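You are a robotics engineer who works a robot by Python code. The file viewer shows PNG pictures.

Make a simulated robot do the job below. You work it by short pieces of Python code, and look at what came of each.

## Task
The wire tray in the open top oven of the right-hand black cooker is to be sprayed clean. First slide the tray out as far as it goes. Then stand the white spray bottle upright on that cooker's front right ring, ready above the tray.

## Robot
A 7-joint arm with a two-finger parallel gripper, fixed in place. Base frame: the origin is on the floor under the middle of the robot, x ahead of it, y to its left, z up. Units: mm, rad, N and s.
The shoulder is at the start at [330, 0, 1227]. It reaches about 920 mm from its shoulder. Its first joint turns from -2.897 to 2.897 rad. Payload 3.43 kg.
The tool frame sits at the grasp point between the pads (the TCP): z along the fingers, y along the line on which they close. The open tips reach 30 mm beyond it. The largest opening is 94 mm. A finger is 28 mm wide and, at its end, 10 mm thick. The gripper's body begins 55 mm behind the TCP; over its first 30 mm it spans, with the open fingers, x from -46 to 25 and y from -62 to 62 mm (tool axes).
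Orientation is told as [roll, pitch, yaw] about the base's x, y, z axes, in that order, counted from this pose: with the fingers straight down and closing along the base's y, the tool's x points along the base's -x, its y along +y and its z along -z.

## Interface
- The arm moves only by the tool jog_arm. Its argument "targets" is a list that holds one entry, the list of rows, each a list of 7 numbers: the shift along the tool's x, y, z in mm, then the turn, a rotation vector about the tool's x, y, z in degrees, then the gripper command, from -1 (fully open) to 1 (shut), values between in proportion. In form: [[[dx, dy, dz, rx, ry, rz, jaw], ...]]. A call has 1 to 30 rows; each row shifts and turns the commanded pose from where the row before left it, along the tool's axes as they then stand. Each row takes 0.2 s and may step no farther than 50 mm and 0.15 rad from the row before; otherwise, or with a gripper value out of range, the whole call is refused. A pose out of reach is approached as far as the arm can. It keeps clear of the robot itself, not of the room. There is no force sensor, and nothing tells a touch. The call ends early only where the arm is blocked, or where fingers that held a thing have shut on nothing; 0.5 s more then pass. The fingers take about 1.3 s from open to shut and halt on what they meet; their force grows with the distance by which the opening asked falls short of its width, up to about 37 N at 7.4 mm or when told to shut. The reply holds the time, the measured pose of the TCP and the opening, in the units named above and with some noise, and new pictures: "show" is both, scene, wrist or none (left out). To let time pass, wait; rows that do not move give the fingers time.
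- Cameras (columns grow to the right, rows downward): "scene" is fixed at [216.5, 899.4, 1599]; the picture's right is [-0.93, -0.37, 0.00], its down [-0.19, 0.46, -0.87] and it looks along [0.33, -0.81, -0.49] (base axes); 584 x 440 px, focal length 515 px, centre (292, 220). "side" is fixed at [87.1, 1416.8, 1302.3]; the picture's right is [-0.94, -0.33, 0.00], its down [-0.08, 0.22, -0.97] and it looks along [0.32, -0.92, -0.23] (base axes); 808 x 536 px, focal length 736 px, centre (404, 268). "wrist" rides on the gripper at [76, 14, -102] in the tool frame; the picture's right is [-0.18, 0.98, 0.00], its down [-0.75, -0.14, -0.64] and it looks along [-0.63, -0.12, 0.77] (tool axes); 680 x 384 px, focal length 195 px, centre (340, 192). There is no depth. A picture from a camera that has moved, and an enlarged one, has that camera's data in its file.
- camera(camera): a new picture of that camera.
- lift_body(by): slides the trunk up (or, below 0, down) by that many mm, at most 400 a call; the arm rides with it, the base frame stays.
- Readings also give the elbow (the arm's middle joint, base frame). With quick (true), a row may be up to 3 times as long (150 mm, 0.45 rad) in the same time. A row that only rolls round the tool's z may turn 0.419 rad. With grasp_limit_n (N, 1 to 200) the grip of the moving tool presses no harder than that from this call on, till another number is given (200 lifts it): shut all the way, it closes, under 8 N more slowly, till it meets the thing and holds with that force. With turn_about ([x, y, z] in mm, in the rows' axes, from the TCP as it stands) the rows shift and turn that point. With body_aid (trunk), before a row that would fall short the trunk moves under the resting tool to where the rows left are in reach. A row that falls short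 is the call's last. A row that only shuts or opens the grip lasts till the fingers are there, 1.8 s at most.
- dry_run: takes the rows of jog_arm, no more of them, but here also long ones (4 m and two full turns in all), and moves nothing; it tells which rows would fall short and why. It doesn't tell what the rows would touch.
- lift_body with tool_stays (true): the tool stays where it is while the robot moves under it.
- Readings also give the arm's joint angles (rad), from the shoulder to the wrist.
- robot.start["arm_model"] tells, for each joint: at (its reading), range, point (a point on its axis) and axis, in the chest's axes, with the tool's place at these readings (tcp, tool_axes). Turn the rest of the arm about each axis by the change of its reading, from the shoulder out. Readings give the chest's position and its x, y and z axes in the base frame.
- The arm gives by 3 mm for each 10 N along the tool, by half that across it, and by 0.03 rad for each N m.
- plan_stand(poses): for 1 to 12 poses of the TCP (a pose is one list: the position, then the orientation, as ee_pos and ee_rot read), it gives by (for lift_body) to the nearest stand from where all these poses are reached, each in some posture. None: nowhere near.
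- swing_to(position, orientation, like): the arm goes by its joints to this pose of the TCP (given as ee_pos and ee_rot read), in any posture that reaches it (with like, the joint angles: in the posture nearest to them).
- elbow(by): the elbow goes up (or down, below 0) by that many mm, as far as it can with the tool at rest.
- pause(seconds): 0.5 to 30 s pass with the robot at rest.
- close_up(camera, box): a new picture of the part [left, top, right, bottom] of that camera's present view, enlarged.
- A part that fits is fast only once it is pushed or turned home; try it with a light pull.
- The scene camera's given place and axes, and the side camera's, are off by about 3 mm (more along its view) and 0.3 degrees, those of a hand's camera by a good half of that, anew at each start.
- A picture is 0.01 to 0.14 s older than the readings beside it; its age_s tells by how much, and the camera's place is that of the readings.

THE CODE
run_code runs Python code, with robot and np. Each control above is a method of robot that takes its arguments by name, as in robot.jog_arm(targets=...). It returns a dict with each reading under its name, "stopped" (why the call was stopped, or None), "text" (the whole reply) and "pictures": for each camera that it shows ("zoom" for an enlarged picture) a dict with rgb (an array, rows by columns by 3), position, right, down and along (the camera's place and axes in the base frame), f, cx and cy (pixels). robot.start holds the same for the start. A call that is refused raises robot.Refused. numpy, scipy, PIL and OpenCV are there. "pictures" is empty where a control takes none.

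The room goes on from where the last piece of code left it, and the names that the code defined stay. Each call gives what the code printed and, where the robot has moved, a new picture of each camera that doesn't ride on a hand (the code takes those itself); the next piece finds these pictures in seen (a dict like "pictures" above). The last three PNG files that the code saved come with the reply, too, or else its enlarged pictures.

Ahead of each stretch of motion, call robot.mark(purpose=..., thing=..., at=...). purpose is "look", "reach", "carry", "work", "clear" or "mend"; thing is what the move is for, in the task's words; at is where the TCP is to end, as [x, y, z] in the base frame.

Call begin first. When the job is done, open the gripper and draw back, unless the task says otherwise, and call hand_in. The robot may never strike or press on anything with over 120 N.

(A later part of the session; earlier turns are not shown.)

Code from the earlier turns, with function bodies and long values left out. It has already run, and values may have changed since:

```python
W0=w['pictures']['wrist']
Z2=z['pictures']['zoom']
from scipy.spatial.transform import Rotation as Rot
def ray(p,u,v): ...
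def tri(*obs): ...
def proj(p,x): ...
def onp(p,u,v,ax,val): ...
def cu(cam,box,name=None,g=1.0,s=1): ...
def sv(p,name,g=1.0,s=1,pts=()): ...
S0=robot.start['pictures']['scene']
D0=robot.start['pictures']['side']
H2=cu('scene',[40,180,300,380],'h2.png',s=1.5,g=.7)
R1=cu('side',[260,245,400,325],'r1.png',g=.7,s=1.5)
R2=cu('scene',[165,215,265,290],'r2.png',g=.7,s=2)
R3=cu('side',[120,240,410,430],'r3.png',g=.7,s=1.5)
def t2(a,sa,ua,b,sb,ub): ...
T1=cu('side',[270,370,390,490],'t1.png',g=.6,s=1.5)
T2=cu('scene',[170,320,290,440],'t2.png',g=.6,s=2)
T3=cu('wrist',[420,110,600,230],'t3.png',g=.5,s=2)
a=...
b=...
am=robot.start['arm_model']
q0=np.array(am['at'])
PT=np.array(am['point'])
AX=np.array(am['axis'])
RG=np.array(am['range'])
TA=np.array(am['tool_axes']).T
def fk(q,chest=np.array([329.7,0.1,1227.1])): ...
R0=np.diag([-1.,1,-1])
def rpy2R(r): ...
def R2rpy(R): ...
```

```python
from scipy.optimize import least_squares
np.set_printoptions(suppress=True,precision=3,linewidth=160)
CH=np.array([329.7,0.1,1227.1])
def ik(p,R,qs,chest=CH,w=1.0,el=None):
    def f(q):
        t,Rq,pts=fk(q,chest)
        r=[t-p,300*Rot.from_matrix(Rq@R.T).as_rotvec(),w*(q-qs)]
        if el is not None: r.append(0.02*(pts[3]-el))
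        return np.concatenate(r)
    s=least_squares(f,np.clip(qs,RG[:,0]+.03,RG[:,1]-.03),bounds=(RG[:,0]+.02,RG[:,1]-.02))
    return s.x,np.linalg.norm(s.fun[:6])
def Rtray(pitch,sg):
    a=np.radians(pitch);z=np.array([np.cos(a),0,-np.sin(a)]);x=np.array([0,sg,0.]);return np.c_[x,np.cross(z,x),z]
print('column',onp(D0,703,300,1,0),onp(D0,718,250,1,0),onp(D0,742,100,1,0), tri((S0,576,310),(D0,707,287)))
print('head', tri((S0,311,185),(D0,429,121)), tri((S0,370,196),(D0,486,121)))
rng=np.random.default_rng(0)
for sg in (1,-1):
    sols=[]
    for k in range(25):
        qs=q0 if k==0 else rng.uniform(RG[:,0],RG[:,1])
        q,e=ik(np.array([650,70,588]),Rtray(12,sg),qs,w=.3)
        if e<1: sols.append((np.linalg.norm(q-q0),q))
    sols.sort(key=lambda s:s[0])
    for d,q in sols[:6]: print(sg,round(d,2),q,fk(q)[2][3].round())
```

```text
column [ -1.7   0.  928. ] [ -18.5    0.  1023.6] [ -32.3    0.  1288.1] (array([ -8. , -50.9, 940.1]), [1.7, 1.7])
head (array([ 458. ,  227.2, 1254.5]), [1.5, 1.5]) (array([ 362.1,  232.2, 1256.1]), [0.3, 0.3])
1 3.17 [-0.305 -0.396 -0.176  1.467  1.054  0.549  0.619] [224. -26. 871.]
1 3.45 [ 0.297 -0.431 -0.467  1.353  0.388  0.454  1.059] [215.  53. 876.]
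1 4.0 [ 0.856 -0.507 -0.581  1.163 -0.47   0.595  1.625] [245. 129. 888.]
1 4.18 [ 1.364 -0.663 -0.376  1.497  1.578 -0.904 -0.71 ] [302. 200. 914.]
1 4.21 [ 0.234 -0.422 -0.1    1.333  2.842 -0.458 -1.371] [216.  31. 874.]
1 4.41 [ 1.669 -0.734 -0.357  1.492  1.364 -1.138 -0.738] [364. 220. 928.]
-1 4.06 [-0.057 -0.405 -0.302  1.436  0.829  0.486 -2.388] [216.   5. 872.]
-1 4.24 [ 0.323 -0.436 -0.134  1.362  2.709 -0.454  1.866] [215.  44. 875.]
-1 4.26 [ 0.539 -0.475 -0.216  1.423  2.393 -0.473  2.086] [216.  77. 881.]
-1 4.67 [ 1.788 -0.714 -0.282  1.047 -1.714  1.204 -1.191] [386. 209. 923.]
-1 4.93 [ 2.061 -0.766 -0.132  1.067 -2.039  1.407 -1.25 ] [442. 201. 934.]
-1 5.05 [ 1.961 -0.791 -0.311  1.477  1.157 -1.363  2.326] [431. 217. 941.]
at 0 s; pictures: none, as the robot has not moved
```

```python
for sg in (1,-1):
    sols=[]
    for k in range(60):
        qs=q0+rng.normal(0,1.0,7); qs[1]=0.5; qs[3]=1.4
        q,e=ik(np.array([650,70,588]),Rtray(12,sg),qs,w=.3)
        if e<1: sols.append((np.linalg.norm(q-q0),q))
    sols.sort(key=lambda s:s[0])
    for d,q in sols[:24:2]:
        P=np.array([fk(q0+(q-q0)*s)[0] for s in np.linspace(0,1,21)])
        print(sg,round(d,2),q,fk(q)[2][3].round(),'len',np.linalg.norm(np.diff(P,axis=0),axis=1).sum().round(),P[5].round(),P[10].round(),P[15].round())
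```

```text
1 3.16 [-0.461 -0.394 -0.097  1.478  1.168  0.6    0.561] [231. -45. 870.] len 1412.0 [ 374. -461. 1241.] [ 668. -432. 1220.] [ 877. -180.  957.]
1 3.16 [-0.52  -0.394 -0.068  1.481  1.207  0.62   0.544] [235. -51. 870.] len 1408.0 [ 381. -461. 1237.] [ 677. -426. 1212.] [ 879. -169.  953.]
1 3.17 [-0.283 -0.396 -0.187  1.464  1.036  0.543  0.628] [223. -24. 871.] len 1426.0 [ 352. -459. 1253.] [ 640. -447. 1241.] [ 867. -214.  970.]
1 3.19 [-0.218 -0.398 -0.221  1.458  0.982  0.524  0.659] [220. -16. 871.] len 1431.0 [ 344. -457. 1257.] [ 630. -452. 1248.] [ 863. -226.  973.]
1 3.21 [-0.861 -0.403  0.097  1.493  1.401  0.753  0.48 ] [260. -87. 872.] len 1385.0 [ 425. -459. 1215.] [ 727. -383. 1168.] [883. -99. 921.]
1 3.23 [-0.935 -0.407  0.13   1.494  1.438  0.785  0.473] [266. -94. 872.] len 1381.0 [ 435. -457. 1210.] [ 737. -372. 1158.] [882. -84. 913.]
1 3.27 [ 0.023 -0.41  -0.342  1.422  0.743  0.472  0.811] [214.  15. 873.] len 1451.0 [ 315. -450. 1272.] [ 592. -464. 1274.] [ 842. -267.  984.]
1 3.36 [-1.259 -0.436  0.266  1.496  1.593  0.934  0.461] [ 301. -121.  876.] len 1364.0 [ 477. -448. 1190.] [ 777. -317. 1114.] [867. -14. 874.]
1 3.43 [ 0.271 -0.429 -0.456  1.361  0.425  0.454  1.032] [215.  49. 876.] len 1471.0 [ 287. -438. 1285.] [ 553. -469. 1296.] [ 815. -304.  988.]
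1 3.51 [ 0.366 -0.438 -0.493  1.331  0.287  0.459  1.131] [217.  62. 877.] len 1477.0 [ 277. -432. 1289.] [ 539. -469. 1302.] [ 802. -318.  988.]
1 3.94 [ 0.883 -0.547 -0.322  1.477  1.981 -0.596 -0.814] [235. 133. 892.] len 1670.0 [ 225. -503. 1312.] [ 497. -616. 1263.] [ 728. -452.  851.]
1 4.1 [ 0.957 -0.527 -0.575  1.134 -0.622  0.643  1.705] [254. 142. 891.] len 1489.0 [ 221. -388. 1300.] [ 444. -460. 1316.] [ 693. -389.  957.]
-1 3.99 [ 0.453 -0.448 -0.523  1.301  0.155  0.47  -1.917] [220.  75. 879.] len 1482.0 [ 268. -426. 1293.] [ 525. -469. 1308.] [ 790. -329.  986.]
-1 3.99 [ 0.395 -0.441 -0.504  1.321  0.243  0.462 -1.98 ] [218.  66. 878.] len 1479.0 [ 274. -430. 1291.] [ 534. -469. 1304.] [ 798. -321.  987.]
-1 4.0 [ 0.32  -0.434 -0.476  1.346  0.355  0.455 -2.059] [216.  56. 877.] len 1474.0 [ 281. -435. 1287.] [ 546. -469. 1299.] [ 808. -311.  988.]
-1 4.04 [ 0.751 -0.489 -0.579  1.196 -0.309  0.551 -1.61 ] [236. 115. 885.] len 1490.0 [ 239. -405. 1300.] [ 479. -465. 1317.] [ 738. -366.  972.]
-1 4.05 [ 0.79  -0.496 -0.581  1.183 -0.37   0.567 -1.574] [239. 120. 886.] len 1490.0 [ 236. -402. 1300.] [ 472. -464. 1317.] [ 730. -371.  970.]
-1 4.07 [ 0.854 -0.507 -0.581  1.164 -0.468  0.594 -1.518] [245. 129. 888.] len 1490.0 [ 230. -396. 1301.] [ 462. -463. 1317.] [ 716. -378.  965.]
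-1 4.09 [ 0.899 -0.515 -0.579  1.15  -0.535  0.615 -1.481] [249. 135. 889.] len 1490.0 [ 226. -393. 1300.] [ 454. -462. 1317.] [ 706. -383.  962.]
-1 4.17 [ 1.086 -0.553 -0.555  1.104 -0.81   0.714 -1.351] [269. 158. 895.] len 1486.0 [ 210. -377. 1299.] [ 421. -455. 1314.] [ 660. -402.  946.]
-1 4.25 [ 0.234 -0.422 -0.1    1.333  2.842 -0.458  1.771] [216.  31. 874.] len 1684.0 [ 337. -553. 1297.] [ 702. -573. 1224.] [ 893. -293.  859.]
-1 4.25 [ 0.507 -0.469 -0.204  1.415  2.438 -0.467  2.056] [215.  72. 880.] len 1660.0 [ 286. -532. 1302.] [ 607. -600. 1243.] [ 829. -374.  862.]
-1 4.28 [ 0.594 -0.486 -0.236  1.435  2.318 -0.485  2.135] [218.  86. 882.] len 1658.0 [ 271. -525. 1304.] [ 580. -605. 1249.] [ 806. -395.  862.]
at 0 s; pictures: none, as the robot has not moved
```

```python
from scipy.spatial.transform import Slerp
from scipy.interpolate import CubicSpline, PchipInterpolator
def rows_from(p,R,poses,jaws):
    rows=[]
    if np.isscalar(jaws): jaws=[jaws]*len(poses)
    for (p2,R2_),j in zip(poses,jaws):
        d=R.T@(np.array(p2)-p); r=np.degrees(Rot.from_matrix(R.T@R2_).as_rotvec())
        rows.append([float(x) for x in d]+[float(x) for x in r]+[float(j)]); p=np.array(p2,float);R=R2_
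    return rows
def chk(rows):
    a=np.array(rows);print('n',len(a),'max step',np.linalg.norm(a[:,:3],axis=1).max().round(1),'max turn',np.radians(np.linalg.norm(a[:,3:6],axis=1).max()).round(3))
def bez(P,s):
    P=[np.array(p,float) for p in P]
    while len(P)>1: P=[a*(1-s)+b*s for a,b in zip(P[:-1],P[1:])]
    return P[0]
def ease(n,k=2):
    v=np.array([min(1,(i+1)/(k+1),(n-i)/(k+1)) for i in range(n)]);return np.cumsum(v)/v.sum()
def curve(P,n,k=2):
    ss=np.linspace(0,1,400);C=np.array([bez(P,s) for s in ss]);L=np.r_[0,np.cumsum(np.linalg.norm(np.diff(C,axis=0),axis=1))]
    return [bez(P,np.interp(e*L[-1],L,ss)) for e in ease(n,k)]
def slerp(Ra,Rb,s): return Ra@Rot.from_rotvec(Rot.from_matrix(Ra.T@Rb).as_rotvec()*float(np.clip(s,0,1))).as_matrix()
def sim(q,poses,chest=CH,every=3):
    for i,(p,R) in enumerate(poses):
        q,e=ik(np.array(p),R,q,chest,w=1)
        if i%every==every-1 or i==len(poses)-1:
            pts=fk(q,chest)[2];print(i,np.round(p),q.round(2),'err',round(e,1),'el',pts[3].round(),'wr',pts[5].round())
    return q
p0=np.array(robot.start['ee_pos']);Rs=rpy2R(robot.start['ee_rot'])
plans={}
for sg in (1,-1):
    n=26;Rt=Rtray(12,sg)
    ps=curve([p0,[300,-330,950],[330,40,660],[640,70,600]],n)
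    poses=[(p,slerp(Rs,Rt,(e-.25)/.75)) for p,e in zip(ps,ease(n))]
    rows=rows_from(p0,Rs,poses,-1);chk(rows)
    q=sim(q0,poses)
    more=[([730,70,568],Rt)]+[([x,70,568],Rt) for x in np.arange(700,380,-30)]
    sim(q,more)
    print(robot.dry_run(targets=[rows_from(p0,Rs,poses+[more[0],more[-1]],-1)])['text'])
    plans[sg]=poses
```

```text
n 26 max step 36.7 max turn 0.11
2 [ 287. -357. 1108.] [0.59 1.78 1.36 2.46 1.28 1.54 0.07] err 0.0 el [ 608. -232. 1314.] wr [ 287. -357. 1313.]
5 [ 299. -303. 1013.] [0.69 2.14 1.91 2.55 1.4  0.93 0.08] err 32.4 el [ 552. -230. 1418.] wr [ 295. -341. 1218.]
8 [ 317. -237.  926.] [0.51 1.1  1.81 2.55 1.83 1.99 0.17] err 51.9 el [ 597. -190. 1051.] wr [ 283. -317. 1108.]
11 [ 343. -167.  846.] [0.46 1.08 2.28 2.55 2.1  1.99 0.27] err 37.6 el [ 600. -164. 1030.] wr [ 267. -245. 1005.]
14 [380. -95. 771.] [0.55 1.09 2.55 2.51 2.11 1.99 0.28] err 36.8 el [ 588. -182. 1029.] wr [ 255. -189.  944.]
17 [434. -27. 704.] [0.81 1.   2.55 2.24 1.87 1.99 0.36] err 124.1 el [ 518. -229. 1002.] wr [ 210. -187.  855.]
20 [508.  30. 647.] [2.84 0.64 2.55 1.59 1.18 0.99 0.11] err 175.7 el [135. -38. 912.] wr [254. 172. 666.]
23 [605.  65. 608.] [2.84 0.15 2.55 0.84 1.06 1.16 0.84] err 113.7 el [299.  13. 856.] wr [394. 121. 544.]
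25 [640.  70. 600.] [2.84 0.05 2.55 0.73 1.08 1.18 0.95] err 93.0 el [336.  24. 855.] wr [438. 116. 540.]
2 [670  70 568] [ 2.44 -0.27  2.55  0.05  1.37  1.25  1.32] err 59.2 el [415. 101. 879.] wr [476.  78. 541.]
5 [580  70 568] [ 2.04 -0.22  1.44  0.05  2.84  1.45  1.35] err 68.6 el [331.  85. 864.] wr [380.  79. 528.]
8 [490  70 568] [ 1.37 -0.2   2.1   0.05  2.84  1.59  1.36] err 68.8 el [279.  84. 868.] wr [282.  79. 528.]
11 [400  70 568] [ 0.91 -0.25  2.55  0.08  2.84  1.71  1.35] err 60.2 el [237.  84. 876.] wr [193.  83. 539.]
would fall short: row 5, 6, 7, 8, 9, 10, 11, 12, 13, 14, 15, 16, 17, 18, 19, 20, 21, 22, 23, 24, 25, 26, 27, 28 (row 5: joint 4 at its end (1 is at the shoulder); short by 24.0 mm and 0.0 rad; another posture of the arm reaches the last pose; with body_aid the robot looks for a place from which the rows are in reach)
n 26 max step 36.7 max turn 0.11
2 [ 287. -357. 1108.] [0.59 1.78 1.36 2.46 1.28 1.54 0.07] err 0.0 el [ 608. -232. 1314.] wr [ 287. -357. 1313.]
5 [ 299. -303. 1013.] [0.69 2.14 1.91 2.55 1.4  0.93 0.08] err 32.4 el [ 552. -230. 1418.] wr [ 295. -341. 1218.]
8 [ 317. -237.  926.] [ 0.48  1.02  1.93  2.55  2.18  1.99 -0.05] err 82.0 el [ 588. -174. 1023.] wr [ 276. -300. 1090.]
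11 [ 343. -167.  846.] [ 0.4   1.01  2.55  2.55  2.78  1.99 -0.43] err 73.2 el [ 595. -136. 1004.] wr [ 260. -190.  995.]
14 [380. -95. 771.] [ 1.35  1.16  2.55  2.55  2.03  1.99 -1.78] err 116.0 el [ 382. -324. 1051.] wr [152. -88. 953.]
17 [434. -27. 704.] [ 2.57  0.93  2.55  2.24  1.63  1.46 -2.76] err 144.9 el [  83. -132.  980.] wr [203. 161. 845.]
20 [508.  30. 647.] [ 2.84  0.61  2.55  1.73  1.46  1.24 -2.73] err 125.1 el [146. -35. 905.] wr [289. 204. 702.]
23 [605.  65. 608.] [ 2.84  0.2   2.55  1.02  1.22  1.18 -2.38] err 104.2 el [283.   8. 858.] wr [392. 157. 568.]
25 [640.  70. 600.] [ 2.84  0.05  2.55  0.73  1.08  1.18 -2.19] err 93.0 el [336.  24. 855.] wr [438. 116. 540.]
2 [670  70 568] [ 2.44 -0.27  2.55  0.05  1.37  1.25 -1.82] err 59.2 el [415. 101. 879.] wr [476.  78. 541.]
5 [580  70 568] [ 2.04 -0.22  1.44  0.05  2.84  1.45 -1.79] err 68.6 el [331.  85. 864.] wr [380.  79. 528.]
8 [490  70 568] [ 1.37 -0.2   2.1   0.05  2.84  1.59 -1.78] err 68.8 el [279.  84. 868.] wr [282.  79. 528.]
11 [400  70 568] [ 0.91 -0.25  2.55  0.08  2.84  1.71 -1.79] err 60.2 el [237.  84. 876.] wr [193.  83. 539.]
would fall short: row 5, 6, 7, 8, 9, 10, 11, 12, 13, 14, 15, 16, 17, 18, 19, 20, 21, 22, 23, 24, 25, 26, 27, 28 (row 5: joint 4 at its end (1 is at the shoulder); short by 24.0 mm and 0.0 rad; another posture of the arm reaches the last pose; with body_aid the robot looks for a place from which the rows are in reach)
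at 0 s; pictures: scene, side
```

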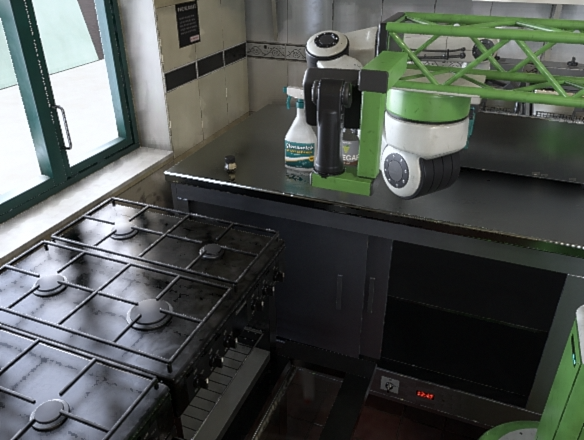

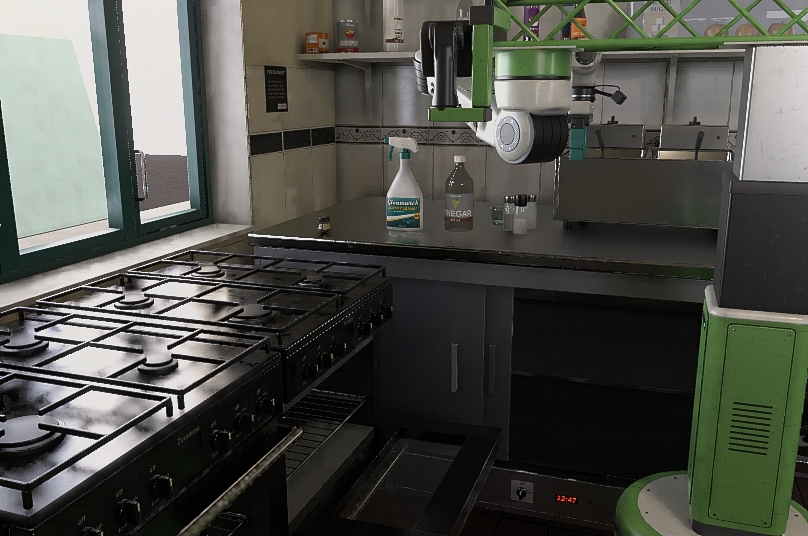

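```python
from scipy.optimize import minimize
AXn=AX/np.linalg.norm(AX,axis=1)[:,None]
KK=[np.array([[0,-a[2],a[1]],[a[2],0,-a[0]],[-a[1],a[0],0]]) for a in AXn];KK2=[k@k for k in KK];TCP0=np.array(am['tcp'])
def fk(q,chest=CH):
    R=np.eye(3);t=np.zeros(3);pts=[]
    for i in range(7):
        pts.append(R@PT[i]+t+chest);a=q[i]-q0[i]
        Ri=np.eye(3)+np.sin(a)*KK[i]+(1-np.cos(a))*KK2[i]
        t=t+R@(PT[i]-Ri@PT[i]);R=R@Ri
    return R@TCP0+t+chest,R@TA,np.array(pts)
OBS={'counter':([-900,-1100,0],[1190,-350,920]),'fryer':([-400,-1100,900],[330,-560,1170]),'shakers':([380,-750,900],[540,-520,1030]),
 'vinegar':([570,-650,900],[690,-530,1125]),'bottle':([710,-620,900],[845,-510,1180]),'cooker':([675,-215,755],[1250,1000,905]),'knobs':([643,-150,780],[700,1000,840]),
 'door':([395,-215,470],[700,350,525]),'column':([-300,-120,0],[0,120,1500])}
OL=np.array([v[0] for v in OBS.values()],float);OH=np.array([v[1] for v in OBS.values()],float);ON=list(OBS)
def spheres(q,chest=CH):
    t,R,p=fk(q,chest)
    C=[p[3],(p[3]+p[1])/2,p[4],(p[4]+p[5])/2,p[5],p[6],t+R@[0,0,-80],t+R@[85,14,-108],t+R@[0,50,20],t+R@[0,-50,20]]
    return np.array(C),np.array([70,65,60,70,70,45,62,25,18,18])
def clear(q,chest=CH):
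    C,r=spheres(q,chest)
    d=np.maximum(OL[None]-C[:,None],C[:,None]-OH[None])
    return (np.linalg.norm(np.maximum(d,0),axis=2)+np.minimum(d.max(2),0)-r[:,None]).min(0)
def seg(qa,qb,n=13,chest=CH):
    Q=[qa+(qb-qa)*s for s in np.linspace(0,1,n)]
    P=np.array([fk(q,chest)[0] for q in Q]);c=np.array([clear(q,chest) for q in Q])
    u=(P[-1]-P[0]);L=np.linalg.norm(u);u/=L
    s=np.clip((P-P[0])@u,0,L);dev=np.linalg.norm(P-P[0]-s[:,None]*u,axis=1).max()
    return np.linalg.norm(np.diff(P,axis=0),axis=1).sum(),c,dev,P
qg,e=ik(np.array([640,70,600]),Rtray(12,1),np.array([-0.9,-0.4,0.1,1.49,1.4,0.75,0.48]));print(qg,e)
def cost(qm):
    L1,c1,d1,_=seg(q0,qm);L2,c2,d2,_=seg(qm,qg,7)
    return L1+L2+100*(np.linalg.norm(qm-q0)+np.linalg.norm(qg-qm))+.1*(np.maximum(0,80-c1)**2).sum()+.1*(np.maximum(0,40-c2[:-1])**2).sum()+.1*max(0,d1-150)**2+3000*max(0,qm[1]+.4)**2
s=minimize(cost,np.array([0,-.5,.5,2,1.2,.8,.4]),bounds=[(a+.1,b-.1) for a,b in RG],method='L-BFGS-B',options=dict(maxiter=60,eps=1e-4))
qm=s.x;print(qm,s.fun,fk(qm)[0],fk(qm)[1])
for a,b in((q0,qm),(qm,qg)):
    L,c,d,P=seg(a,b);print(L,d,dict(zip(ON,c.min(0).round())));print(P.round())
```

```text
[-0.869 -0.445  0.084  1.566  1.444  0.768  0.431] 0.0011975264819829897
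[ 0.694 -0.903 -0.449  2.419  0.927  1.655  0.827] 1604.5543347015632 [ 339.68  -122.017  932.671] [[ 0.685 -0.572 -0.451]
 [-0.118  0.523 -0.844]
 [ 0.718  0.632  0.291]]
491.25433803188776 66.4040994155321 {'counter': np.float64(78.0), 'fryer': np.float64(111.0), 'shakers': np.float64(152.0), 'vinegar': np.float64(132.0), 'bottle': np.float64(186.0), 'cooker': np.float64(86.0), 'knobs': np.float64(84.0), 'door': np.float64(264.0), 'column': np.float64(78.0)}
[[ 279. -381. 1178.]
 [ 254. -372. 1182.]
 [ 242. -364. 1191.]
 [ 245. -360. 1201.]
 [ 259. -357. 1204.]
 [ 282. -355. 1197.]
 [ 309. -349. 1178.]
 [ 335. -338. 1145.]
 [ 356. -317. 1103.]
 [ 368. -286. 1055.]
 [ 369. -242. 1006.]
 [ 359. -187.  963.]
 [ 340. -122.  933.]]
536.7800364559338 95.47496748648486 {'counter': np.float64(160.0), 'fryer': np.float64(377.0), 'shakers': np.float64(331.0), 'vinegar': np.float64(366.0), 'bottle': np.float64(404.0), 'cooker': np.float64(33.0), 'knobs': np.float64(25.0), 'door': np.float64(4.0), 'column': np.float64(36.0)}
[[ 340. -122.  933.]
 [ 374. -134.  908.]
 [ 409. -140.  883.]
 [ 445. -139.  856.]
 [ 479. -133.  828.]
 [ 512. -122.  800.]
 [ 543. -105.  771.]
 [ 570.  -85.  742.]
 [ 594.  -60.  713.]
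 [ 613.  -31.  684.]
 [ 627.    0.  655.]
 [ 637.   34.  627.]
 [ 640.   70.  600.]]
at 0 s; pictures: none, as the robot has not moved
```

```python
qg,e=ik(np.array([640,70,605]),Rtray(14,1),np.array([0.7,-0.52,-0.55,1.3,-0.2,0.5,1.45]));print(qg,e,fk(qg)[2].round())
def rotlen(qa,qb,n=7):
    Rr=[fk(qa+(qb-qa)*s)[1] for s in np.linspace(0,1,n)]
    return sum(np.arccos(np.clip((np.trace(a.T@b)-1)/2,-1,1)) for a,b in zip(Rr[:-1],Rr[1:]))
def cost(qm):
    L1,c1,d1,_=seg(q0,qm);L2,c2,d2,_=seg(qm,qg,7)
    return L1+L2+100*(np.linalg.norm(qm-q0)+np.linalg.norm(qg-qm))+150*(rotlen(q0,qm)+rotlen(qm,qg,4))+.1*(np.maximum(0,80-c1)**2).sum()+.1*(np.maximum(0,50-c2[:-1])**2).sum()+.1*max(0,d1-150)**2
best=[]
for st in ([0.69,-.9,-.45,2.3,.9,1.6,.8],[1.3,-.5,-.3,1.8,.9,1.0,.8],[1.2,0.2,0.2,2,1.5,1.2,.8],[.8,-.6,0.2,1.8,.5,.8,1.2]):
    s=minimize(cost,np.array(st),bounds=[(a+.15,b-.15) for a,b in RG],method='L-BFGS-B',options=dict(maxiter=80,eps=1e-4))
    print(s.x,round(s.fun),fk(s.x)[0],fk(s.x)[1][:,2]);best.append((s.fun,s.x))
qm=min(best,key=lambda b:b[0])[1]
for a,b in((q0,qm),(qm,qg)):
    L,c,d,P=seg(a,b);print(L,d,rotlen(a,b),dict(zip(ON,c.min(0).round().tolist())))
    for s in np.linspace(0,1,7):
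        t,R,p=fk(a+(b-a)*s);print(t.round(),R[:,2].round(2),'el',p[3].round(),'wr',p[5].round())
```

```text
[ 0.631 -0.542 -0.524  1.349 -0.235  0.432  1.489] 0.0011955354498563565 [[ 330.    0. 1327.]
 [ 329.    0. 1227.]
 [ 283.   34. 1132.]
 [ 208.  112.  893.]
 [ 268.  127.  799.]
 [ 441.   70.  655.]
 [ 509.   70.  638.]]
[ 0.7   -1.002 -0.259  2.416  0.93   1.449  1.176] 2668 [ 310.203 -155.4    935.957] [-0.304 -0.871  0.385]
[ 0.842 -1.002  0.508  2.416 -0.213  1.075  1.441] 2728 [ 326.15  -179.891 1112.03 ] [ 0.69  -0.29   0.663]
[-0.8    0.792 -0.506  2.416 -0.659  1.857  0.944] 8167 [ 309.253  135.497 1220.733] [-0.714 -0.522 -0.467]
[-2.178 -0.927  0.356  2.416  0.735  1.857  0.461] 3198 [ 540.579   94.877 1075.94 ] [ 0.477 -0.07   0.876]
450.3272388369337 54.75300483423417 3.133356498524407 {'counter': 50.0, 'fryer': 111.0, 'shakers': 134.0, 'vinegar': 127.0, 'bottle': 204.0, 'cooker': 95.0, 'knobs': 103.0, 'door': 263.0, 'column': 65.0}
[ 279. -381. 1178.] [ 0. -0. -1.] el [ 589. -237. 1351.] wr [ 279. -381. 1383.]
[ 234. -363. 1182.] [-0.52  0.12 -0.84] el [ 605. -248. 1184.] wr [ 341. -387. 1355.]
[ 239. -356. 1194.] [-0.89  0.15 -0.44] el [ 560. -210. 1024.] wr [ 421. -387. 1283.]
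[ 278. -352. 1175.] [-1.    0.03  0.06] el [ 465. -130.  905.] wr [ 483. -358. 1162.]
[ 321. -329. 1109.] [-0.86 -0.25  0.45] el [340. -20. 855.] wr [ 497. -279. 1017.]
[ 336. -266. 1015.] [-0.58 -0.59  0.57] el [212.  98. 887.] wr [ 454. -145.  898.]
[ 310. -155.  936.] [-0.3  -0.87  0.39] el [112. 196. 997.] wr [373.  23. 857.]
562.1364551504563 91.46673535716674 2.0781355942352495 {'counter': 135.0, 'fryer': 345.0, 'shakers': 308.0, 'vinegar': 357.0, 'bottle': 397.0, 'cooker': 18.0, 'knobs': 2.0, 'door': 9.0, 'column': 65.0}
[ 310. -155.  936.] [-0.3  -0.87  0.39] el [112. 196. 997.] wr [373.  23. 857.]
[ 387. -153.  906.] [ 0.02 -0.89  0.45] el [124. 183. 976.] wr [384.  30. 813.]
[ 467. -131.  865.] [ 0.35 -0.82  0.45] el [139. 170. 956.] wr [395.  38. 774.]
[540. -91. 813.] [ 0.65 -0.67  0.36] el [154. 156. 937.] wr [408.  46. 739.]
[597. -39. 751.] [ 0.87 -0.46  0.21] el [171. 141. 921.] wr [420.  55. 708.]
[631.  18. 680.] [ 0.98 -0.22 -0.  ] el [189. 127. 906.] wr [431.  63. 680.]
[640.  70. 605.] [ 0.97 -0.   -0.24] el [208. 112. 893.] wr [441.  70. 655.]
at 0 s; pictures: none, as the robot has not moved
```

```python
import time
def fkb(Q,chest=CH):
    N=len(Q);R=np.tile(np.eye(3),(N,1,1));t=np.zeros((N,3));pts=[]
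    for i in range(7):
        pts.append(R@PT[i]+t+chest);a=(Q[:,i]-q0[i])[:,None,None]
        Ri=np.eye(3)+np.sin(a)*KK[i]+(1-np.cos(a))*KK2[i]
        t=t+np.einsum('nij,nj->ni',R,PT[i]-Ri@PT[i]);R=R@Ri
    return R@TCP0+t+chest,R@TA,np.stack(pts,1)
def j5end(Q,p):
    # point on forearm axis next to the wrist
    return None
RAD=np.array([70,65,60,55,50,50,45,58,25,18,18])
def evalQ(Q,chest=CH,skip=()):
    t,R,p=fkb(Q,chest)
    Q2=Q.copy();Q2[:,4]+=np.pi;c5=(fkb(Q2,chest)[2][:,5]+p[:,5])/2
    C=np.stack([p[:,3],(p[:,3]+p[:,1])/2,p[:,4],(p[:,4]+c5)/2,c5,p[:,5],p[:,6]]+[t+R@np.array(o) for o in([0,0,-80],[85,14,-108],[0,50,20],[0,-50,20])],1)
    d=np.maximum(OL-C[:,:,None],C[:,:,None]-OH)
    c=(np.linalg.norm(np.maximum(d,0),axis=3)+np.minimum(d.max(3),0)-RAD[None,:,None]).min(1)
    for k in skip: c[:,ON.index(k)]=999
    return t,R,p,c
def interp(K,n=9): return np.concatenate([[K[0]]]+[a+(b-a)*np.linspace(0,1,n+1)[1:,None] for a,b in zip(K[:-1],K[1:])])
def lens(t,R): return np.linalg.norm(np.diff(t,axis=0),axis=1).sum(),np.linalg.norm((R[1:]-R[:-1]).reshape(-1,9),axis=1).sum()/np.sqrt(2)
def plan(qs,qe,nk,init,chest=CH,skip=()):
    ce=np.minimum(evalQ(np.array([qs,qe]),chest,skip)[3].min(0),65)
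    def cost(x):
        K=np.vstack([qs,x.reshape(nk,7),qe]);t,R,p,c=evalQ(interp(K),chest,skip);L,A=lens(t,R)
        dsh=np.linalg.norm(t-chest,axis=1)
        return L+150*A+80*np.linalg.norm(np.diff(K,axis=0),axis=1).sum()+.2*(np.maximum(0,ce-c)**2).sum()+.1*(np.maximum(0,300-dsh)**2).sum()
    s=minimize(cost,np.ravel(init),bounds=[(a+.12,b-.12) for a,b in RG]*nk,method='L-BFGS-B',options=dict(maxiter=60,eps=1e-5))
    K=np.vstack([qs,s.x.reshape(nk,7),qe]);return s.fun,K
def show(K,chest=CH,n=5,skip=()):
    print(K.round(2));t,R,p,c=evalQ(interp(K,20),chest,skip);print(np.round(lens(t,R),2),dict(zip(ON,c.min(0).round().tolist())))
    t,R,p,c=evalQ(interp(K,n),chest,skip)
    for i in range(len(t)): print(t[i].round(),R[i][:,2].round(2),'el',p[i,3].round(),'wr',p[i,5].round())
t0=time.time();res=[]
ends=[]
for sg,sd in [(1,[0.63,-.54,-.52,1.35,-.23,.43,1.49]),(1,[0.883,-0.547,-0.322,1.477,1.981,-0.596,-0.814]),(-1,[1.788,-0.714,-0.282,1.047,-1.714,1.204,-1.191]),(1,[1.0,-.55,-.55,1.15,2.3,-.65,-1.4]),(-1,[1.0,-.55,-.55,1.15,2.3,-.65,1.75]),(1,[1.36,-.66,-.38,1.5,-1.56,.9,2.43]),(1,[-.5,-.4,0,1.2,-1.9,-.6,-2.5]),(-1,[-.5,-.4,0,1.2,-1.9,-.6,.6])]:
    qe,e=ik(np.array([600,70,615]),Rtray(14,sg),np.array(sd));ends.append(qe)
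    print(sg,qe,round(e,2),evalQ(qe[None])[3].round())
    for nk in (1,):
        for k in range(3):
            init=np.array([q0+(qe-q0)*(i+1)/(nk+1) for i in range(nk)])+rng.normal(0,.5,(nk,7));init[:,3]=2.2
            f,K=plan(q0,qe,nk,init);t,R,p,c=evalQ(interp(K));res.append((f,K));print('   ',nk,round(f),np.round(lens(t,R),2),K[1].round(2))
print(time.time()-t0)
```

```text
1 [ 0.551 -0.632 -0.441  1.424 -0.259  0.459  1.51 ] 0.0 [[362. 552. 527. 600. 607.  88. 104.  19. 105.]]
    1 8738 [1492.73    9.  ] [-0.68  0.94  2.45  2.45 -0.76  0.27 -0.96]
    1 9864 [1711.52    6.39] [ 0.64  0.75  1.27  2.45 -0.22  0.52  0.15]
    1 2287 [986.59   5.23] [ 0.75 -1.03  0.11  2.45  1.03  1.18  1.24]
1 [ 0.749 -0.692 -0.214  1.689  1.897 -0.552 -0.686] 0.0 [[329. 569. 530. 560. 593.  88. 104.  19. 114.]]
    1 3323 [1549.59    6.76] [-1.64 -0.49 -0.34  2.22  1.26  1.89 -1.59]
    1 6824 [1497.82    7.27] [-1.95  0.4   2.45  2.45 -0.92  0.22  0.03]
    1 2202 [958.99   5.15] [ 0.35 -0.7  -0.07  2.45  1.08  1.71  0.42]
-1 [ 1.672 -0.807 -0.151  1.266 -1.732  1.255 -1.081] 0.0 [[310. 605. 549. 563. 581.  88. 104.  19. 280.]]
    1 2110 [845.46   5.38] [ 0.19 -0.36  0.25  2.11  0.53  1.79 -0.27]
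    1 2110 [845.46   5.38] [ 0.19 -0.36  0.25  2.11  0.53  1.79 -0.27]
    1 2110 [845.46   5.38] [ 0.19 -0.36  0.25  2.11  0.53  1.79 -0.27]
1 [ 0.458 -0.639 -0.144  1.65   2.265 -0.406 -0.909] 0.01 [[319. 540. 517. 555. 589.  88. 104.  19.  90.]]
    1 2216 [964.31   5.23] [ 0.39 -0.72 -0.08  2.44  1.05  1.58  0.12]
    1 18597 [1593.68    5.4 ] [-0.99  0.72  0.28  2.36  1.25  1.89 -0.78]
    1 9330 [1732.67    7.02] [0.31 2.04 1.56 2.45 1.49 0.4  2.4 ]
-1 [ 0.461 -0.64  -0.145  1.651  2.26  -0.407  2.236] 0.01 [[310. 540. 517. 555. 581.  88. 104.  19.  90.]]
    1 5587 [1992.22    9.26] [-2.16 -0.61  2.3   2.45 -1.19 -0.05  1.86]
    1 12637 [1753.1     5.08] [-0.4   1.6   1.52  2.45  1.13  1.87  1.5 ]
    1 2771 [1296.24    4.94] [-1.75 -0.73 -0.07  2.45  1.49  1.89  1.76]
1 [ 1.378 -0.763 -0.26   1.265 -1.433  1.018  2.064] 0.0 [[362. 609. 575. 600. 607.  88. 104.  19. 244.]]
    1 2084 [828.5    5.23] [ 0.21 -0.52  0.37  2.31  0.85  1.57  1.06]
    1 2229 [933.43   5.31] [ 0.73 -1.01  0.09  2.45  0.77  1.32  1.15]
    1 5040 [1368.8     6.03] [-0.43  1.3   0.91  2.45  0.68  1.23  2.18]
1 [-0.729 -0.506  0.08   1.294 -2.114 -0.751 -2.22 ] 0.0 [[180. 390. 379. 483. 568.  88. 104.  19. 152.]]
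    1 9162 [1675.59    7.42] [-0.63 -1.03  1.92  2.45 -0.8   0.36 -2.88]
    1 3567 [1871.77    7.16] [-1.28  0.09  0.05  1.67 -0.6   1.89 -1.44]
    1 2923 [1177.69    7.43] [-0.68 -1.03  0.37  2.12 -0.65  0.88 -1.08]
-1 [-0.735 -0.506  0.081  1.293 -2.109 -0.754  0.919] 0.0 [[179. 389. 378. 483. 567.  88. 104.  19. 152.]]
    1 18522 [2257.72    7.44] [ 2.06  1.03 -0.52  2.45  2.68  1.13  0.02]
    1 3377 [1637.55    6.88] [-1.28 -0.42 -0.    2.05 -0.16  1.29 -0.53]
    1 2838 [1272.78    6.3 ] [ 1.27 -0.88  0.18  2.28 -0.29  0.79 -0.8 ]
14.602305889129639
at 0 s; pictures: none, as the robot has not moved
```

```python
res.sort(key=lambda r:r[0]);res2=[]
for f,K in res[:1]+res[1:2]+res[4:7]:
    f2,K2=plan(q0,K[-1],5,interp(K,3)[1:-1]);t,R,p,c=evalQ(interp(K2));print(round(f2),np.round(lens(t,R),2),K2[-1].round(2));res2.append((f2,K2))
    t,R,p,c=evalQ(interp(K2,5))
    rows=rows_from(p0,Rs,list(zip(t[1:],R[1:])),-1);chk(rows)
    print(robot.dry_run(targets=[rows])['text'])
res2.sort(key=lambda r:r[0]);show(res2[0][1],n=2)
show(res[0][1]);show(res[1][1])
```

```text
1999 [799.36   4.91] [ 1.38 -0.76 -0.26  1.27 -1.43  1.02  2.06]
n 30 max step 56.7 max turn 0.208
every row is in reach
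2029 [801.12   5.17] [ 1.67 -0.81 -0.15  1.27 -1.73  1.26 -1.08]
n 30 max step 63.7 max turn 0.267
would fall short: row 21, 22, 23, 24, 25, 26, 27, 28, 29, 30 (row 21: joint 3, 6 at its end (1 is at the shoulder); short by 15.0 mm and 0.105 rad; another posture of the arm reaches the last pose; with body_aid the robot looks for a place from which the rows are in reach)
2018 [821.09   4.96] [ 0.75 -0.69 -0.21  1.69  1.9  -0.55 -0.69]
n 30 max step 45.8 max turn 0.215
every row is in reach
2042 [822.12   5.03] [ 0.46 -0.64 -0.14  1.65  2.27 -0.41 -0.91]
n 30 max step 55.5 max turn 0.219
would fall short: row 19, 20, 21, 22, 23, 24, 25, 26, 27, 28, 29, 30 (row 19: joint 3 at its end (1 is at the shoulder); short by 23.0 mm and 0.087 rad; another posture of the arm reaches the last pose; with body_aid the robot looks for a place from which the rows are in reach)
2001 [799.59   4.92] [ 1.38 -0.76 -0.26  1.27 -1.43  1.02  2.06]
n 30 max step 51.2 max turn 0.225
would fall short: row 18, 19, 20, 21, 22, 23, 24, 25, 26, 27, 28, 29, 30 (row 18: joint 3 at its end (1 is at the shoulder); short by 20.0 mm and 0.105 rad; another posture of the arm reaches the last pose; with body_aid the robot looks for a place from which the rows are in reach)
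[[ 0.64  1.88  1.22  2.29  1.11  1.62  0.14]
 [ 0.5   1.14  0.9   2.41  1.22  1.73  0.3 ]
 [ 0.44  0.21  0.47  2.42  1.13  1.72  0.71]
 [ 0.52 -0.35  0.11  2.26  0.8   1.56  1.09]
 [ 0.69 -0.68 -0.08  1.9   0.22  1.36  1.48]
 [ 0.99 -0.78 -0.15  1.51 -0.62  1.17  1.82]
 [ 1.38 -0.76 -0.26  1.27 -1.43  1.02  2.06]]
[799.46   4.92] {'counter': 65.0, 'fryer': 111.0, 'shakers': 150.0, 'vinegar': 169.0, 'bottle': 216.0, 'cooker': 63.0, 'knobs': 64.0, 'door': 19.0, 'column': 104.0}
[ 279. -381. 1178.] [ 0. -0. -1.] el [ 589. -237. 1351.] wr [ 279. -381. 1383.]
[ 284. -371. 1162.] [-0.3   0.02 -0.95] el [ 625. -228. 1223.] wr [ 345. -376. 1358.]
[ 302. -364. 1150.] [-0.57 -0.02 -0.82] el [ 620. -192. 1095.] wr [ 419. -360. 1318.]
[ 313. -352. 1138.] [-0.9  -0.06 -0.44] el [ 546. -137.  956.] wr [ 497. -341. 1229.]
[ 336. -332. 1103.] [-0.98 -0.21  0.01] el [421. -62. 871.] wr [ 536. -289. 1102.]
[ 352. -313. 1082.] [-0.87 -0.29  0.41] el [332. -14. 855.] wr [ 530. -254.  999.]
[ 374. -279. 1040.] [-0.59 -0.43  0.69] el [247.  43. 866.] wr [ 494. -192.  899.]
[ 401. -246.  993.] [-0.18 -0.46  0.87] el [205.  86. 886.] wr [ 439. -152.  815.]
[ 433. -189.  916.] [ 0.28 -0.52  0.81] el [174. 133. 916.] wr [376. -83. 750.]
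[ 477. -132.  843.] [ 0.66 -0.43  0.62] el [186. 167. 927.] wr [341. -44. 717.]
[512. -49. 743.] [ 0.91 -0.31  0.26] el [206. 200. 938.] wr [324.  14. 689.]
[559.  10. 678.] [ 0.99 -0.16  0.  ] el [249. 219. 936.] wr [357.  43. 677.]
[600.  70. 615.] [ 0.97  0.   -0.24] el [295. 228. 934.] wr [401.  70. 665.]
[[ 0.64  1.88  1.22  2.29  1.11  1.62  0.14]
 [ 0.21 -0.52  0.37  2.31  0.85  1.57  1.06]
 [ 1.38 -0.76 -0.26  1.27 -1.43  1.02  2.06]]
[830.1    5.25] {'counter': 56.0, 'fryer': 111.0, 'shakers': 144.0, 'vinegar': 134.0, 'bottle': 201.0, 'cooker': 61.0, 'knobs': 56.0, 'door': 19.0, 'column': 102.0}
[ 279. -381. 1178.] [ 0. -0. -1.] el [ 589. -237. 1351.] wr [ 279. -381. 1383.]
[ 271. -366. 1155.] [-0.49  0.15 -0.86] el [ 626. -221. 1182.] wr [ 371. -397. 1331.]
[ 283. -356. 1148.] [-0.86  0.16 -0.48] el [ 592. -165. 1021.] wr [ 461. -388. 1246.]
[ 314. -344. 1134.] [-1.    0.01  0.02] el [490. -91. 903.] wr [ 519. -347. 1129.]
[ 345. -322. 1100.] [-0.85 -0.22  0.49] el [340. -23. 855.] wr [ 519. -277. 1001.]
[ 353. -285. 1050.] [-0.45 -0.46  0.76] el [175.  19. 888.] wr [ 446. -191.  894.]
[ 381. -248. 1029.] [-0.05 -0.29  0.96] el [172.  64. 895.] wr [ 391. -189.  833.]
[ 439. -207.  958.] [ 0.44 -0.26  0.86] el [183. 112. 904.] wr [ 349. -154.  781.]
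[ 499. -150.  843.] [ 0.8  -0.27  0.53] el [207. 158. 913.] wr [334. -94. 735.]
[551. -58. 716.] [ 0.97 -0.2   0.11] el [245. 198. 923.] wr [351. -17. 694.]
[600.  70. 615.] [ 0.97  0.   -0.24] el [295. 228. 934.] wr [401.  70. 665.]
[[ 0.64  1.88  1.22  2.29  1.11  1.62  0.14]
 [ 0.19 -0.36  0.25  2.11  0.53  1.79 -0.27]
 [ 1.67 -0.81 -0.15  1.27 -1.73  1.26 -1.08]]
[847.98   5.4 ] {'counter': 53.0, 'fryer': 111.0, 'shakers': 149.0, 'vinegar': 119.0, 'bottle': 162.0, 'cooker': 56.0, 'knobs': 67.0, 'door': 19.0, 'column': 142.0}
[ 279. -381. 1178.] [ 0. -0. -1.] el [ 589. -237. 1351.] wr [ 279. -381. 1383.]
[ 283. -364. 1167.] [-0.47  0.19 -0.86] el [ 628. -220. 1194.] wr [ 379. -403. 1344.]
[ 312. -350. 1163.] [-0.84  0.23 -0.5 ] el [ 606. -168. 1043.] wr [ 484. -398. 1265.]
[ 359. -328. 1145.] [-0.99  0.14  0.  ] el [522. -99. 924.] wr [ 562. -357. 1144.]
[ 401. -288. 1099.] [-0.87 -0.04  0.49] el [389. -34. 861.] wr [ 580. -280. 1000.]
[ 410. -228. 1036.] [-0.52 -0.22  0.83] el [233.   9. 867.] wr [ 516. -182.  867.]
[ 425. -191. 1022.] [-0.04  0.03  1.  ] el [214.  54. 877.] wr [ 433. -196.  817.]
[ 468. -158.  949.] [0.5  0.04 0.86] el [215. 109. 890.] wr [ 365. -166.  772.]
[ 507. -116.  832.] [ 0.87 -0.07  0.5 ] el [241. 165. 905.] wr [ 330. -102.  730.]
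[544. -40. 706.] [ 0.99 -0.11  0.07] el [290. 212. 923.] wr [340. -18. 691.]
[600.  70. 615.] [ 0.97 -0.   -0.24] el [360. 241. 944.] wr [401.  70. 665.]
at 0 s; pictures: scene, side
```

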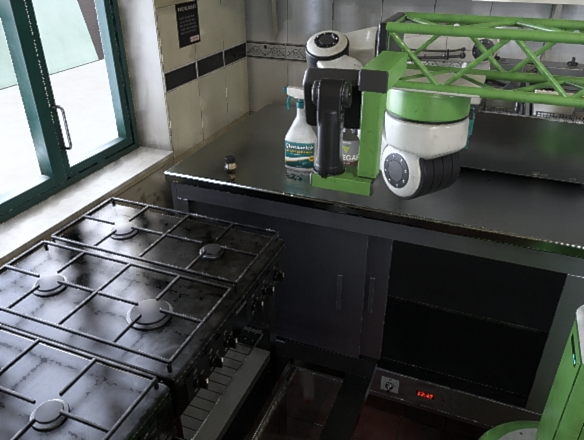

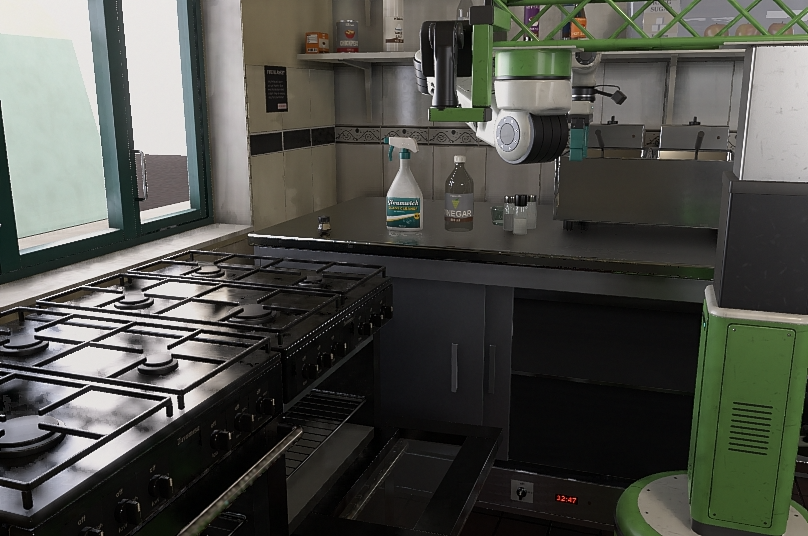

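```python
def Rz(d): return Rot.from_euler('z',d,degrees=True).as_matrix()
def ikm(p,R,qs,chest=CH,lo=None,hi=None):
    lo=RG[:,0]+.02 if lo is None else lo;hi=RG[:,1]-.02 if hi is None else hi
    def f(q):
        t,Rq,pts=fk(q,chest)
        m=np.minimum(q-RG[:,0],RG[:,1]-q)
        return np.concatenate([t-p,300*Rot.from_matrix(Rq@R.T).as_rotvec(),10*np.maximum(0,.5-m),.2*(q-qs)])
    s=least_squares(f,np.clip(qs,lo+.01,hi-.01),bounds=(lo,hi));return s.x,np.linalg.norm(s.fun[:6])
lo=RG[:,0]+.02;lo[1]=0;lo[2]=0
for yaw in (0,-20,-35):
  for gy in (75,130):
    for sd in ([-1.2,.6,2.3,1.2,1.5,-1.2,0],):
        q=np.array(sd);print('yaw',yaw,'y',gy)
        for x in (730,630,530,430):
            q,e=ikm(np.array([x,gy,568]),Rz(yaw)@Rtray(14,1),q,lo=lo);p=fk(q)[2]
            print('   ',x,q.round(2),round(e,1),p[3].round(),p[5].round())
```

```text
yaw 0 y 75
    730 [-1.71  0.5   2.47  1.3   1.69 -0.65 -0.76] 0.2 [332. 153. 887.] [531.  75. 618.]
    630 [-2.25  0.2   2.55  0.66  2.84 -0.92 -1.54] 65.7 [320.  46. 857.] [452. 105. 550.]
    530 [-2.21  0.05  2.53  0.05  2.84 -1.44 -1.6 ] 75.4 [354.   3. 855.] [327.  87. 528.]
    430 [-2.22  0.14  2.55  0.05  2.84 -1.48 -1.67] 108.9 [333.  30. 856.] [288. 138. 537.]
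yaw 0 y 130
    730 [-1.92  0.43  2.41  1.2   2.12 -0.5  -1.06] 0.2 [309. 132. 879.] [531. 130. 617.]
    630 [-2.28  0.34  2.55  0.89  2.84 -0.75 -1.6 ] 44.2 [283.  86. 867.] [451. 159. 581.]
    530 [-1.82  0.13  2.16  0.05  2.84 -1.43 -1.69] 67.8 [353.  35. 857.] [326. 147. 538.]
    430 [-2.24  0.21  2.55  0.05  2.84 -1.51 -1.72] 79.0 [318.  49. 858.] [260. 171. 547.]
yaw -20 y 75
    730 [-1.67  0.52  2.45  1.1   2.42 -0.58 -1.4 ] 0.2 [338. 160. 891.] [543. 143. 617.]
    630 [-1.93  0.41  2.55  0.83  2.84 -0.86 -1.66] 43.7 [307. 120. 875.] [468. 163. 580.]
    530 [-1.79  0.17  2.48  0.05  2.84 -1.49 -1.7 ] 65.2 [345.  37. 857.] [342. 162. 541.]
    430 [-1.91  0.2   2.55  0.05  2.84 -1.51 -1.71] 109.5 [335.  48. 858.] [319. 182. 546.]
yaw -20 y 130
    730 [-1.58  0.57  2.41  0.98  2.47 -0.69 -1.56] 0.2 [352. 177. 900.] [543. 198. 617.]
    630 [-1.95  0.51  2.55  0.9   2.84 -0.83 -1.71] 24.2 [292. 152. 889.] [458. 210. 599.]
    530 [-1.72  0.25  2.42  0.05  2.84 -1.5  -1.78] 52.9 [344.  68. 861.] [343. 219. 557.]
    430 [-1.93  0.27  2.55  0.05  2.84 -1.54 -1.76] 87.3 [324.  73. 862.] [298. 227. 560.]
yaw -35 y 75
    730 [-1.38  0.62  2.48  0.92  2.52 -0.79 -1.65] 0.2 [388. 184. 908.] [567. 189. 617.]
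    630 [-1.66  0.5   2.55  0.75  2.84 -0.99 -1.75] 33.8 [337. 153. 887.] [487. 200. 587.]
    530 [-1.6   0.25  2.55  0.05  2.84 -1.53 -1.75] 54.5 [349.  62. 860.] [375. 209. 555.]
    430 [-1.68  0.24  2.55  0.05  2.84 -1.53 -1.73] 117.5 [344.  60. 860.] [357. 206. 553.]
yaw -35 y 130
    730 [-1.31  0.62  2.44  0.7   2.58 -0.95 -1.8 ] 0.2 [402. 180. 909.] [567. 244. 617.]
    630 [-1.66  0.57  2.55  0.72  2.84 -1.04 -1.81] 19.5 [335. 175. 898.] [477. 251. 600.]
    530 [-1.6   0.33  2.55  0.05  2.84 -1.55 -1.82] 39.4 [348.  91. 866.] [373. 261. 574.]
    430 [-1.73  0.31  2.55  0.05  2.84 -1.57 -1.78] 105.0 [337.  87. 865.] [341. 254. 570.]
at 0 s; pictures: none, as the robot has not moved
```

```python
def c5(q,chest=CH):
    q2=q.copy();q2[4]+=np.pi;return (fk(q,chest)[2][5]+fk(q2,chest)[2][5])/2
qe,e=ik(np.array([600,70,625]),Rtray(14,1),np.array([1.2,-.74,-.33,1.3,-1.2,.9,1.95]));print(qe,c5(qe))
q=qe
for x in (730,630,530,430):
    q,e=ikm(np.array([x,70,568]),Rtray(12,1),q);p=fk(q)[2];print(x,q.round(2),round(e,1),p[3].round(),p[5].round(),c5(q).round())
f,K=plan(q0,qe,1,res[0][1][1]);show(K)
for a,b in zip(K[:-1],K[1:]): print(seg(a,b)[2])
t,R,_=fk(K[1]);print(t,R2rpy(R),R2rpy(Rtray(14,1)))
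print(robot.plan_stand(poses=[list(t)+list(R2rpy(R)),[600,70,625]+list(R2rpy(Rtray(14,1))),[730,70,568]+list(R2rpy(Rtray(12,1))),[430,70,568]+list(R2rpy(Rtray(12,1)))])['text'])
```

```text
[ 1.169 -0.751 -0.32   1.323 -1.23   0.851  2.049] [393.904 127.44  645.693]
730 [ 1.72 -0.52 -0.79  0.8  -1.18  0.85  1.79] 0.0 [379. 156. 892.] [529.  70. 611.] [527. 133. 597.]
630 [ 1.41 -0.59 -0.42  0.96 -1.22  0.98  1.86] 0.0 [316. 180. 901.] [429.  70. 611.] [426. 132. 592.]
530 [ 1.05 -0.66 -0.21  1.03 -1.    1.03  1.82] 0.0 [239. 175. 911.] [329.  70. 611.] [326. 133. 595.]
430 [ 1.34 -0.67  0.25  0.95 -1.56  1.51  1.87] 0.0 [274. 193. 913.] [229.  70. 611.] [226. 132. 592.]
[[ 0.64  1.88  1.22  2.29  1.11  1.62  0.14]
 [ 0.14 -0.64  0.51  2.4   0.94  1.49  1.04]
 [ 1.17 -0.75 -0.32  1.32 -1.23  0.85  2.05]]
[816.6    5.15] {'counter': 59.0, 'fryer': 111.0, 'shakers': 145.0, 'vinegar': 145.0, 'bottle': 221.0, 'cooker': 59.0, 'knobs': 48.0, 'door': 29.0, 'column': 64.0}
[ 279. -381. 1178.] [ 0. -0. -1.] el [ 589. -237. 1351.] wr [ 279. -381. 1383.]
[ 270. -363. 1143.] [-0.5   0.16 -0.85] el [ 628. -217. 1172.] wr [ 373. -396. 1317.]
[ 273. -350. 1132.] [-0.88  0.15 -0.45] el [ 586. -154. 1005.] wr [ 453. -382. 1225.]
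[ 291. -340. 1126.] [-1.   -0.01  0.07] el [469. -78. 891.] wr [ 495. -338. 1113.]
[ 314. -325. 1109.] [-0.81 -0.25  0.53] el [304. -17. 856.] wr [ 480. -274. 1000.]
[ 324. -301. 1080.] [-0.38 -0.47  0.8 ] el [134.   9. 910.] wr [ 402. -205.  916.]
[ 364. -268. 1042.] [ 0.01 -0.36  0.93] el [137.  56. 913.] wr [ 361. -193.  851.]
[ 429. -224.  961.] [ 0.46 -0.35  0.82] el [151. 102. 916.] wr [ 335. -153.  793.]
[ 496. -159.  846.] [ 0.8  -0.33  0.5 ] el [175. 146. 921.] wr [332. -92. 744.]
[553. -60. 724.] [ 0.97 -0.22  0.1 ] el [209. 183. 926.] wr [354. -16. 703.]
[600.  70. 625.] [ 0.97 -0.   -0.24] el [252. 214. 932.] wr [401.  70. 675.]
26.653006327853525
55.830067558603275
[ 324.26  -301.439 1079.986] [ 2.965  0.625 -2.544] [ 1.326  0.    -1.571]
by: -100.0
at 0 s; pictures: scene, side
```

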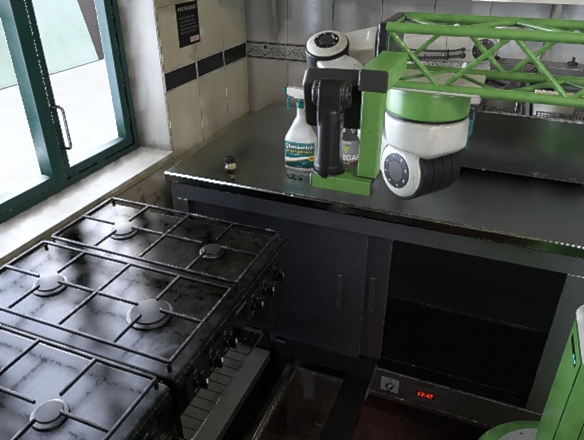

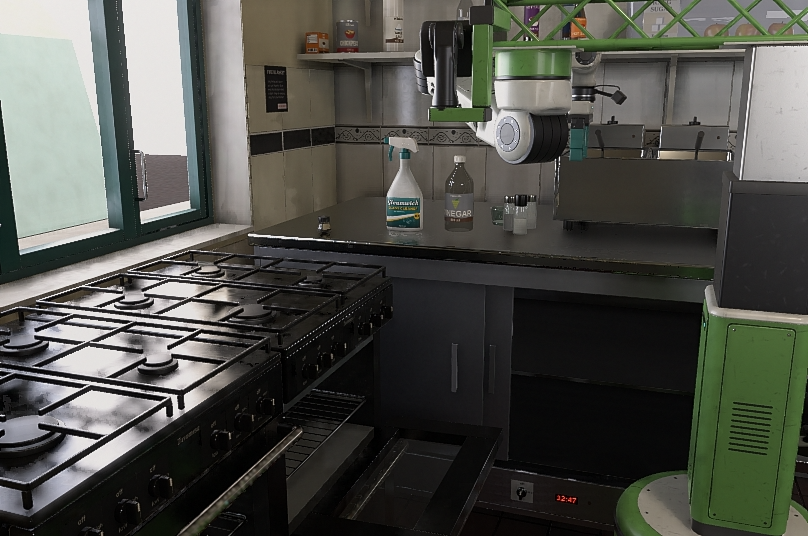

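```python
for ps in [list(t)+list(R2rpy(R)),[600,70,625]+list(R2rpy(Rtray(14,1))),[730,70,568]+list(R2rpy(Rtray(12,1))),[580,70,568]+list(R2rpy(Rtray(12,1))),[430,70,568]+list(R2rpy(Rtray(12,1)))]:
    print(np.round(ps,2),robot.plan_stand(poses=[[float(x) for x in ps]])['text'])
K2=res2[0][1]
tt,RR,_,_=evalQ(interp(K2,4))
ps=list(zip(tt[1:],RR[1:]))+[([730,70,568],Rtray(12,1)),([580,70,568],Rtray(12,1)),([430,70,568],Rtray(12,1))]
print(robot.dry_run(targets=[rows_from(p0,Rs,ps,-1)])['text'])
```

```text
[ 324.26 -301.44 1079.99    2.97    0.62   -2.54] by: 0.0
[600.    70.   625.     1.33   0.    -1.57] by: 0.0
[730.    70.   568.     1.36   0.    -1.57] by: -100.0
[580.    70.   568.     1.36   0.    -1.57] by: -100.0
[430.    70.   568.     1.36   0.    -1.57] by: -100.0
every row is in reach
at 0 s; pictures: scene, side
```

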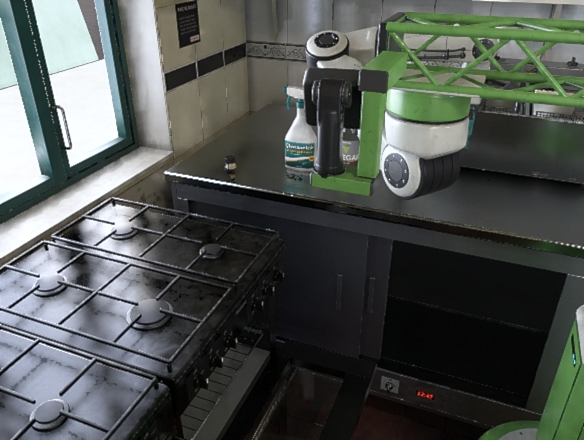

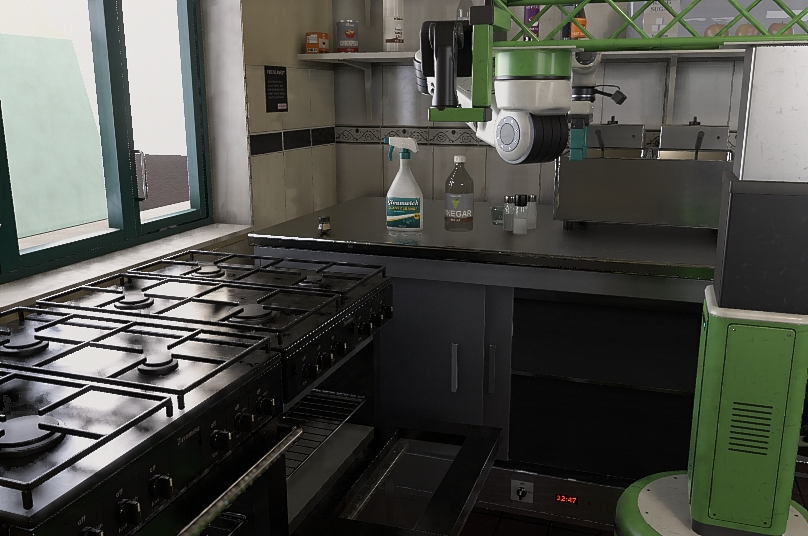

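```python
def fl(x): return [float(a) for a in x]
robot.mark(purpose='reach',thing='wire tray',at=[600,70,625])
r=robot.swing_to(position=fl(t),orientation=fl(R2rpy(R)),like=fl(K[1]));print(r['text'])
qn=np.array(r['joint angles']);ch=np.array(r['chest position'])
c=evalQ(interp(np.array([qn,qe]),20),ch)[3].min(0);print(c)
if r['stopped'] is None and np.abs(qn-K[1]).max()<.35 and c.min()>20:
    r=robot.swing_to(position=[600,70,625],orientation=fl(R2rpy(Rtray(14,1))),like=fl(qe));print(r['text'])
W1=robot.camera(camera='wrist')['pictures']['wrist'];sv(W1,'w1.png',.7,2)
```

```text
Traceback (most recent call last):
  File "code17", line 3, in <module>
    r=robot.swing_to(position=fl(t),orientation=fl(R2rpy(R)),like=fl(K[1]));print(r['text'])
Refused: it found no way there; nothing moved
at 0 s; pictures: scene, side
```

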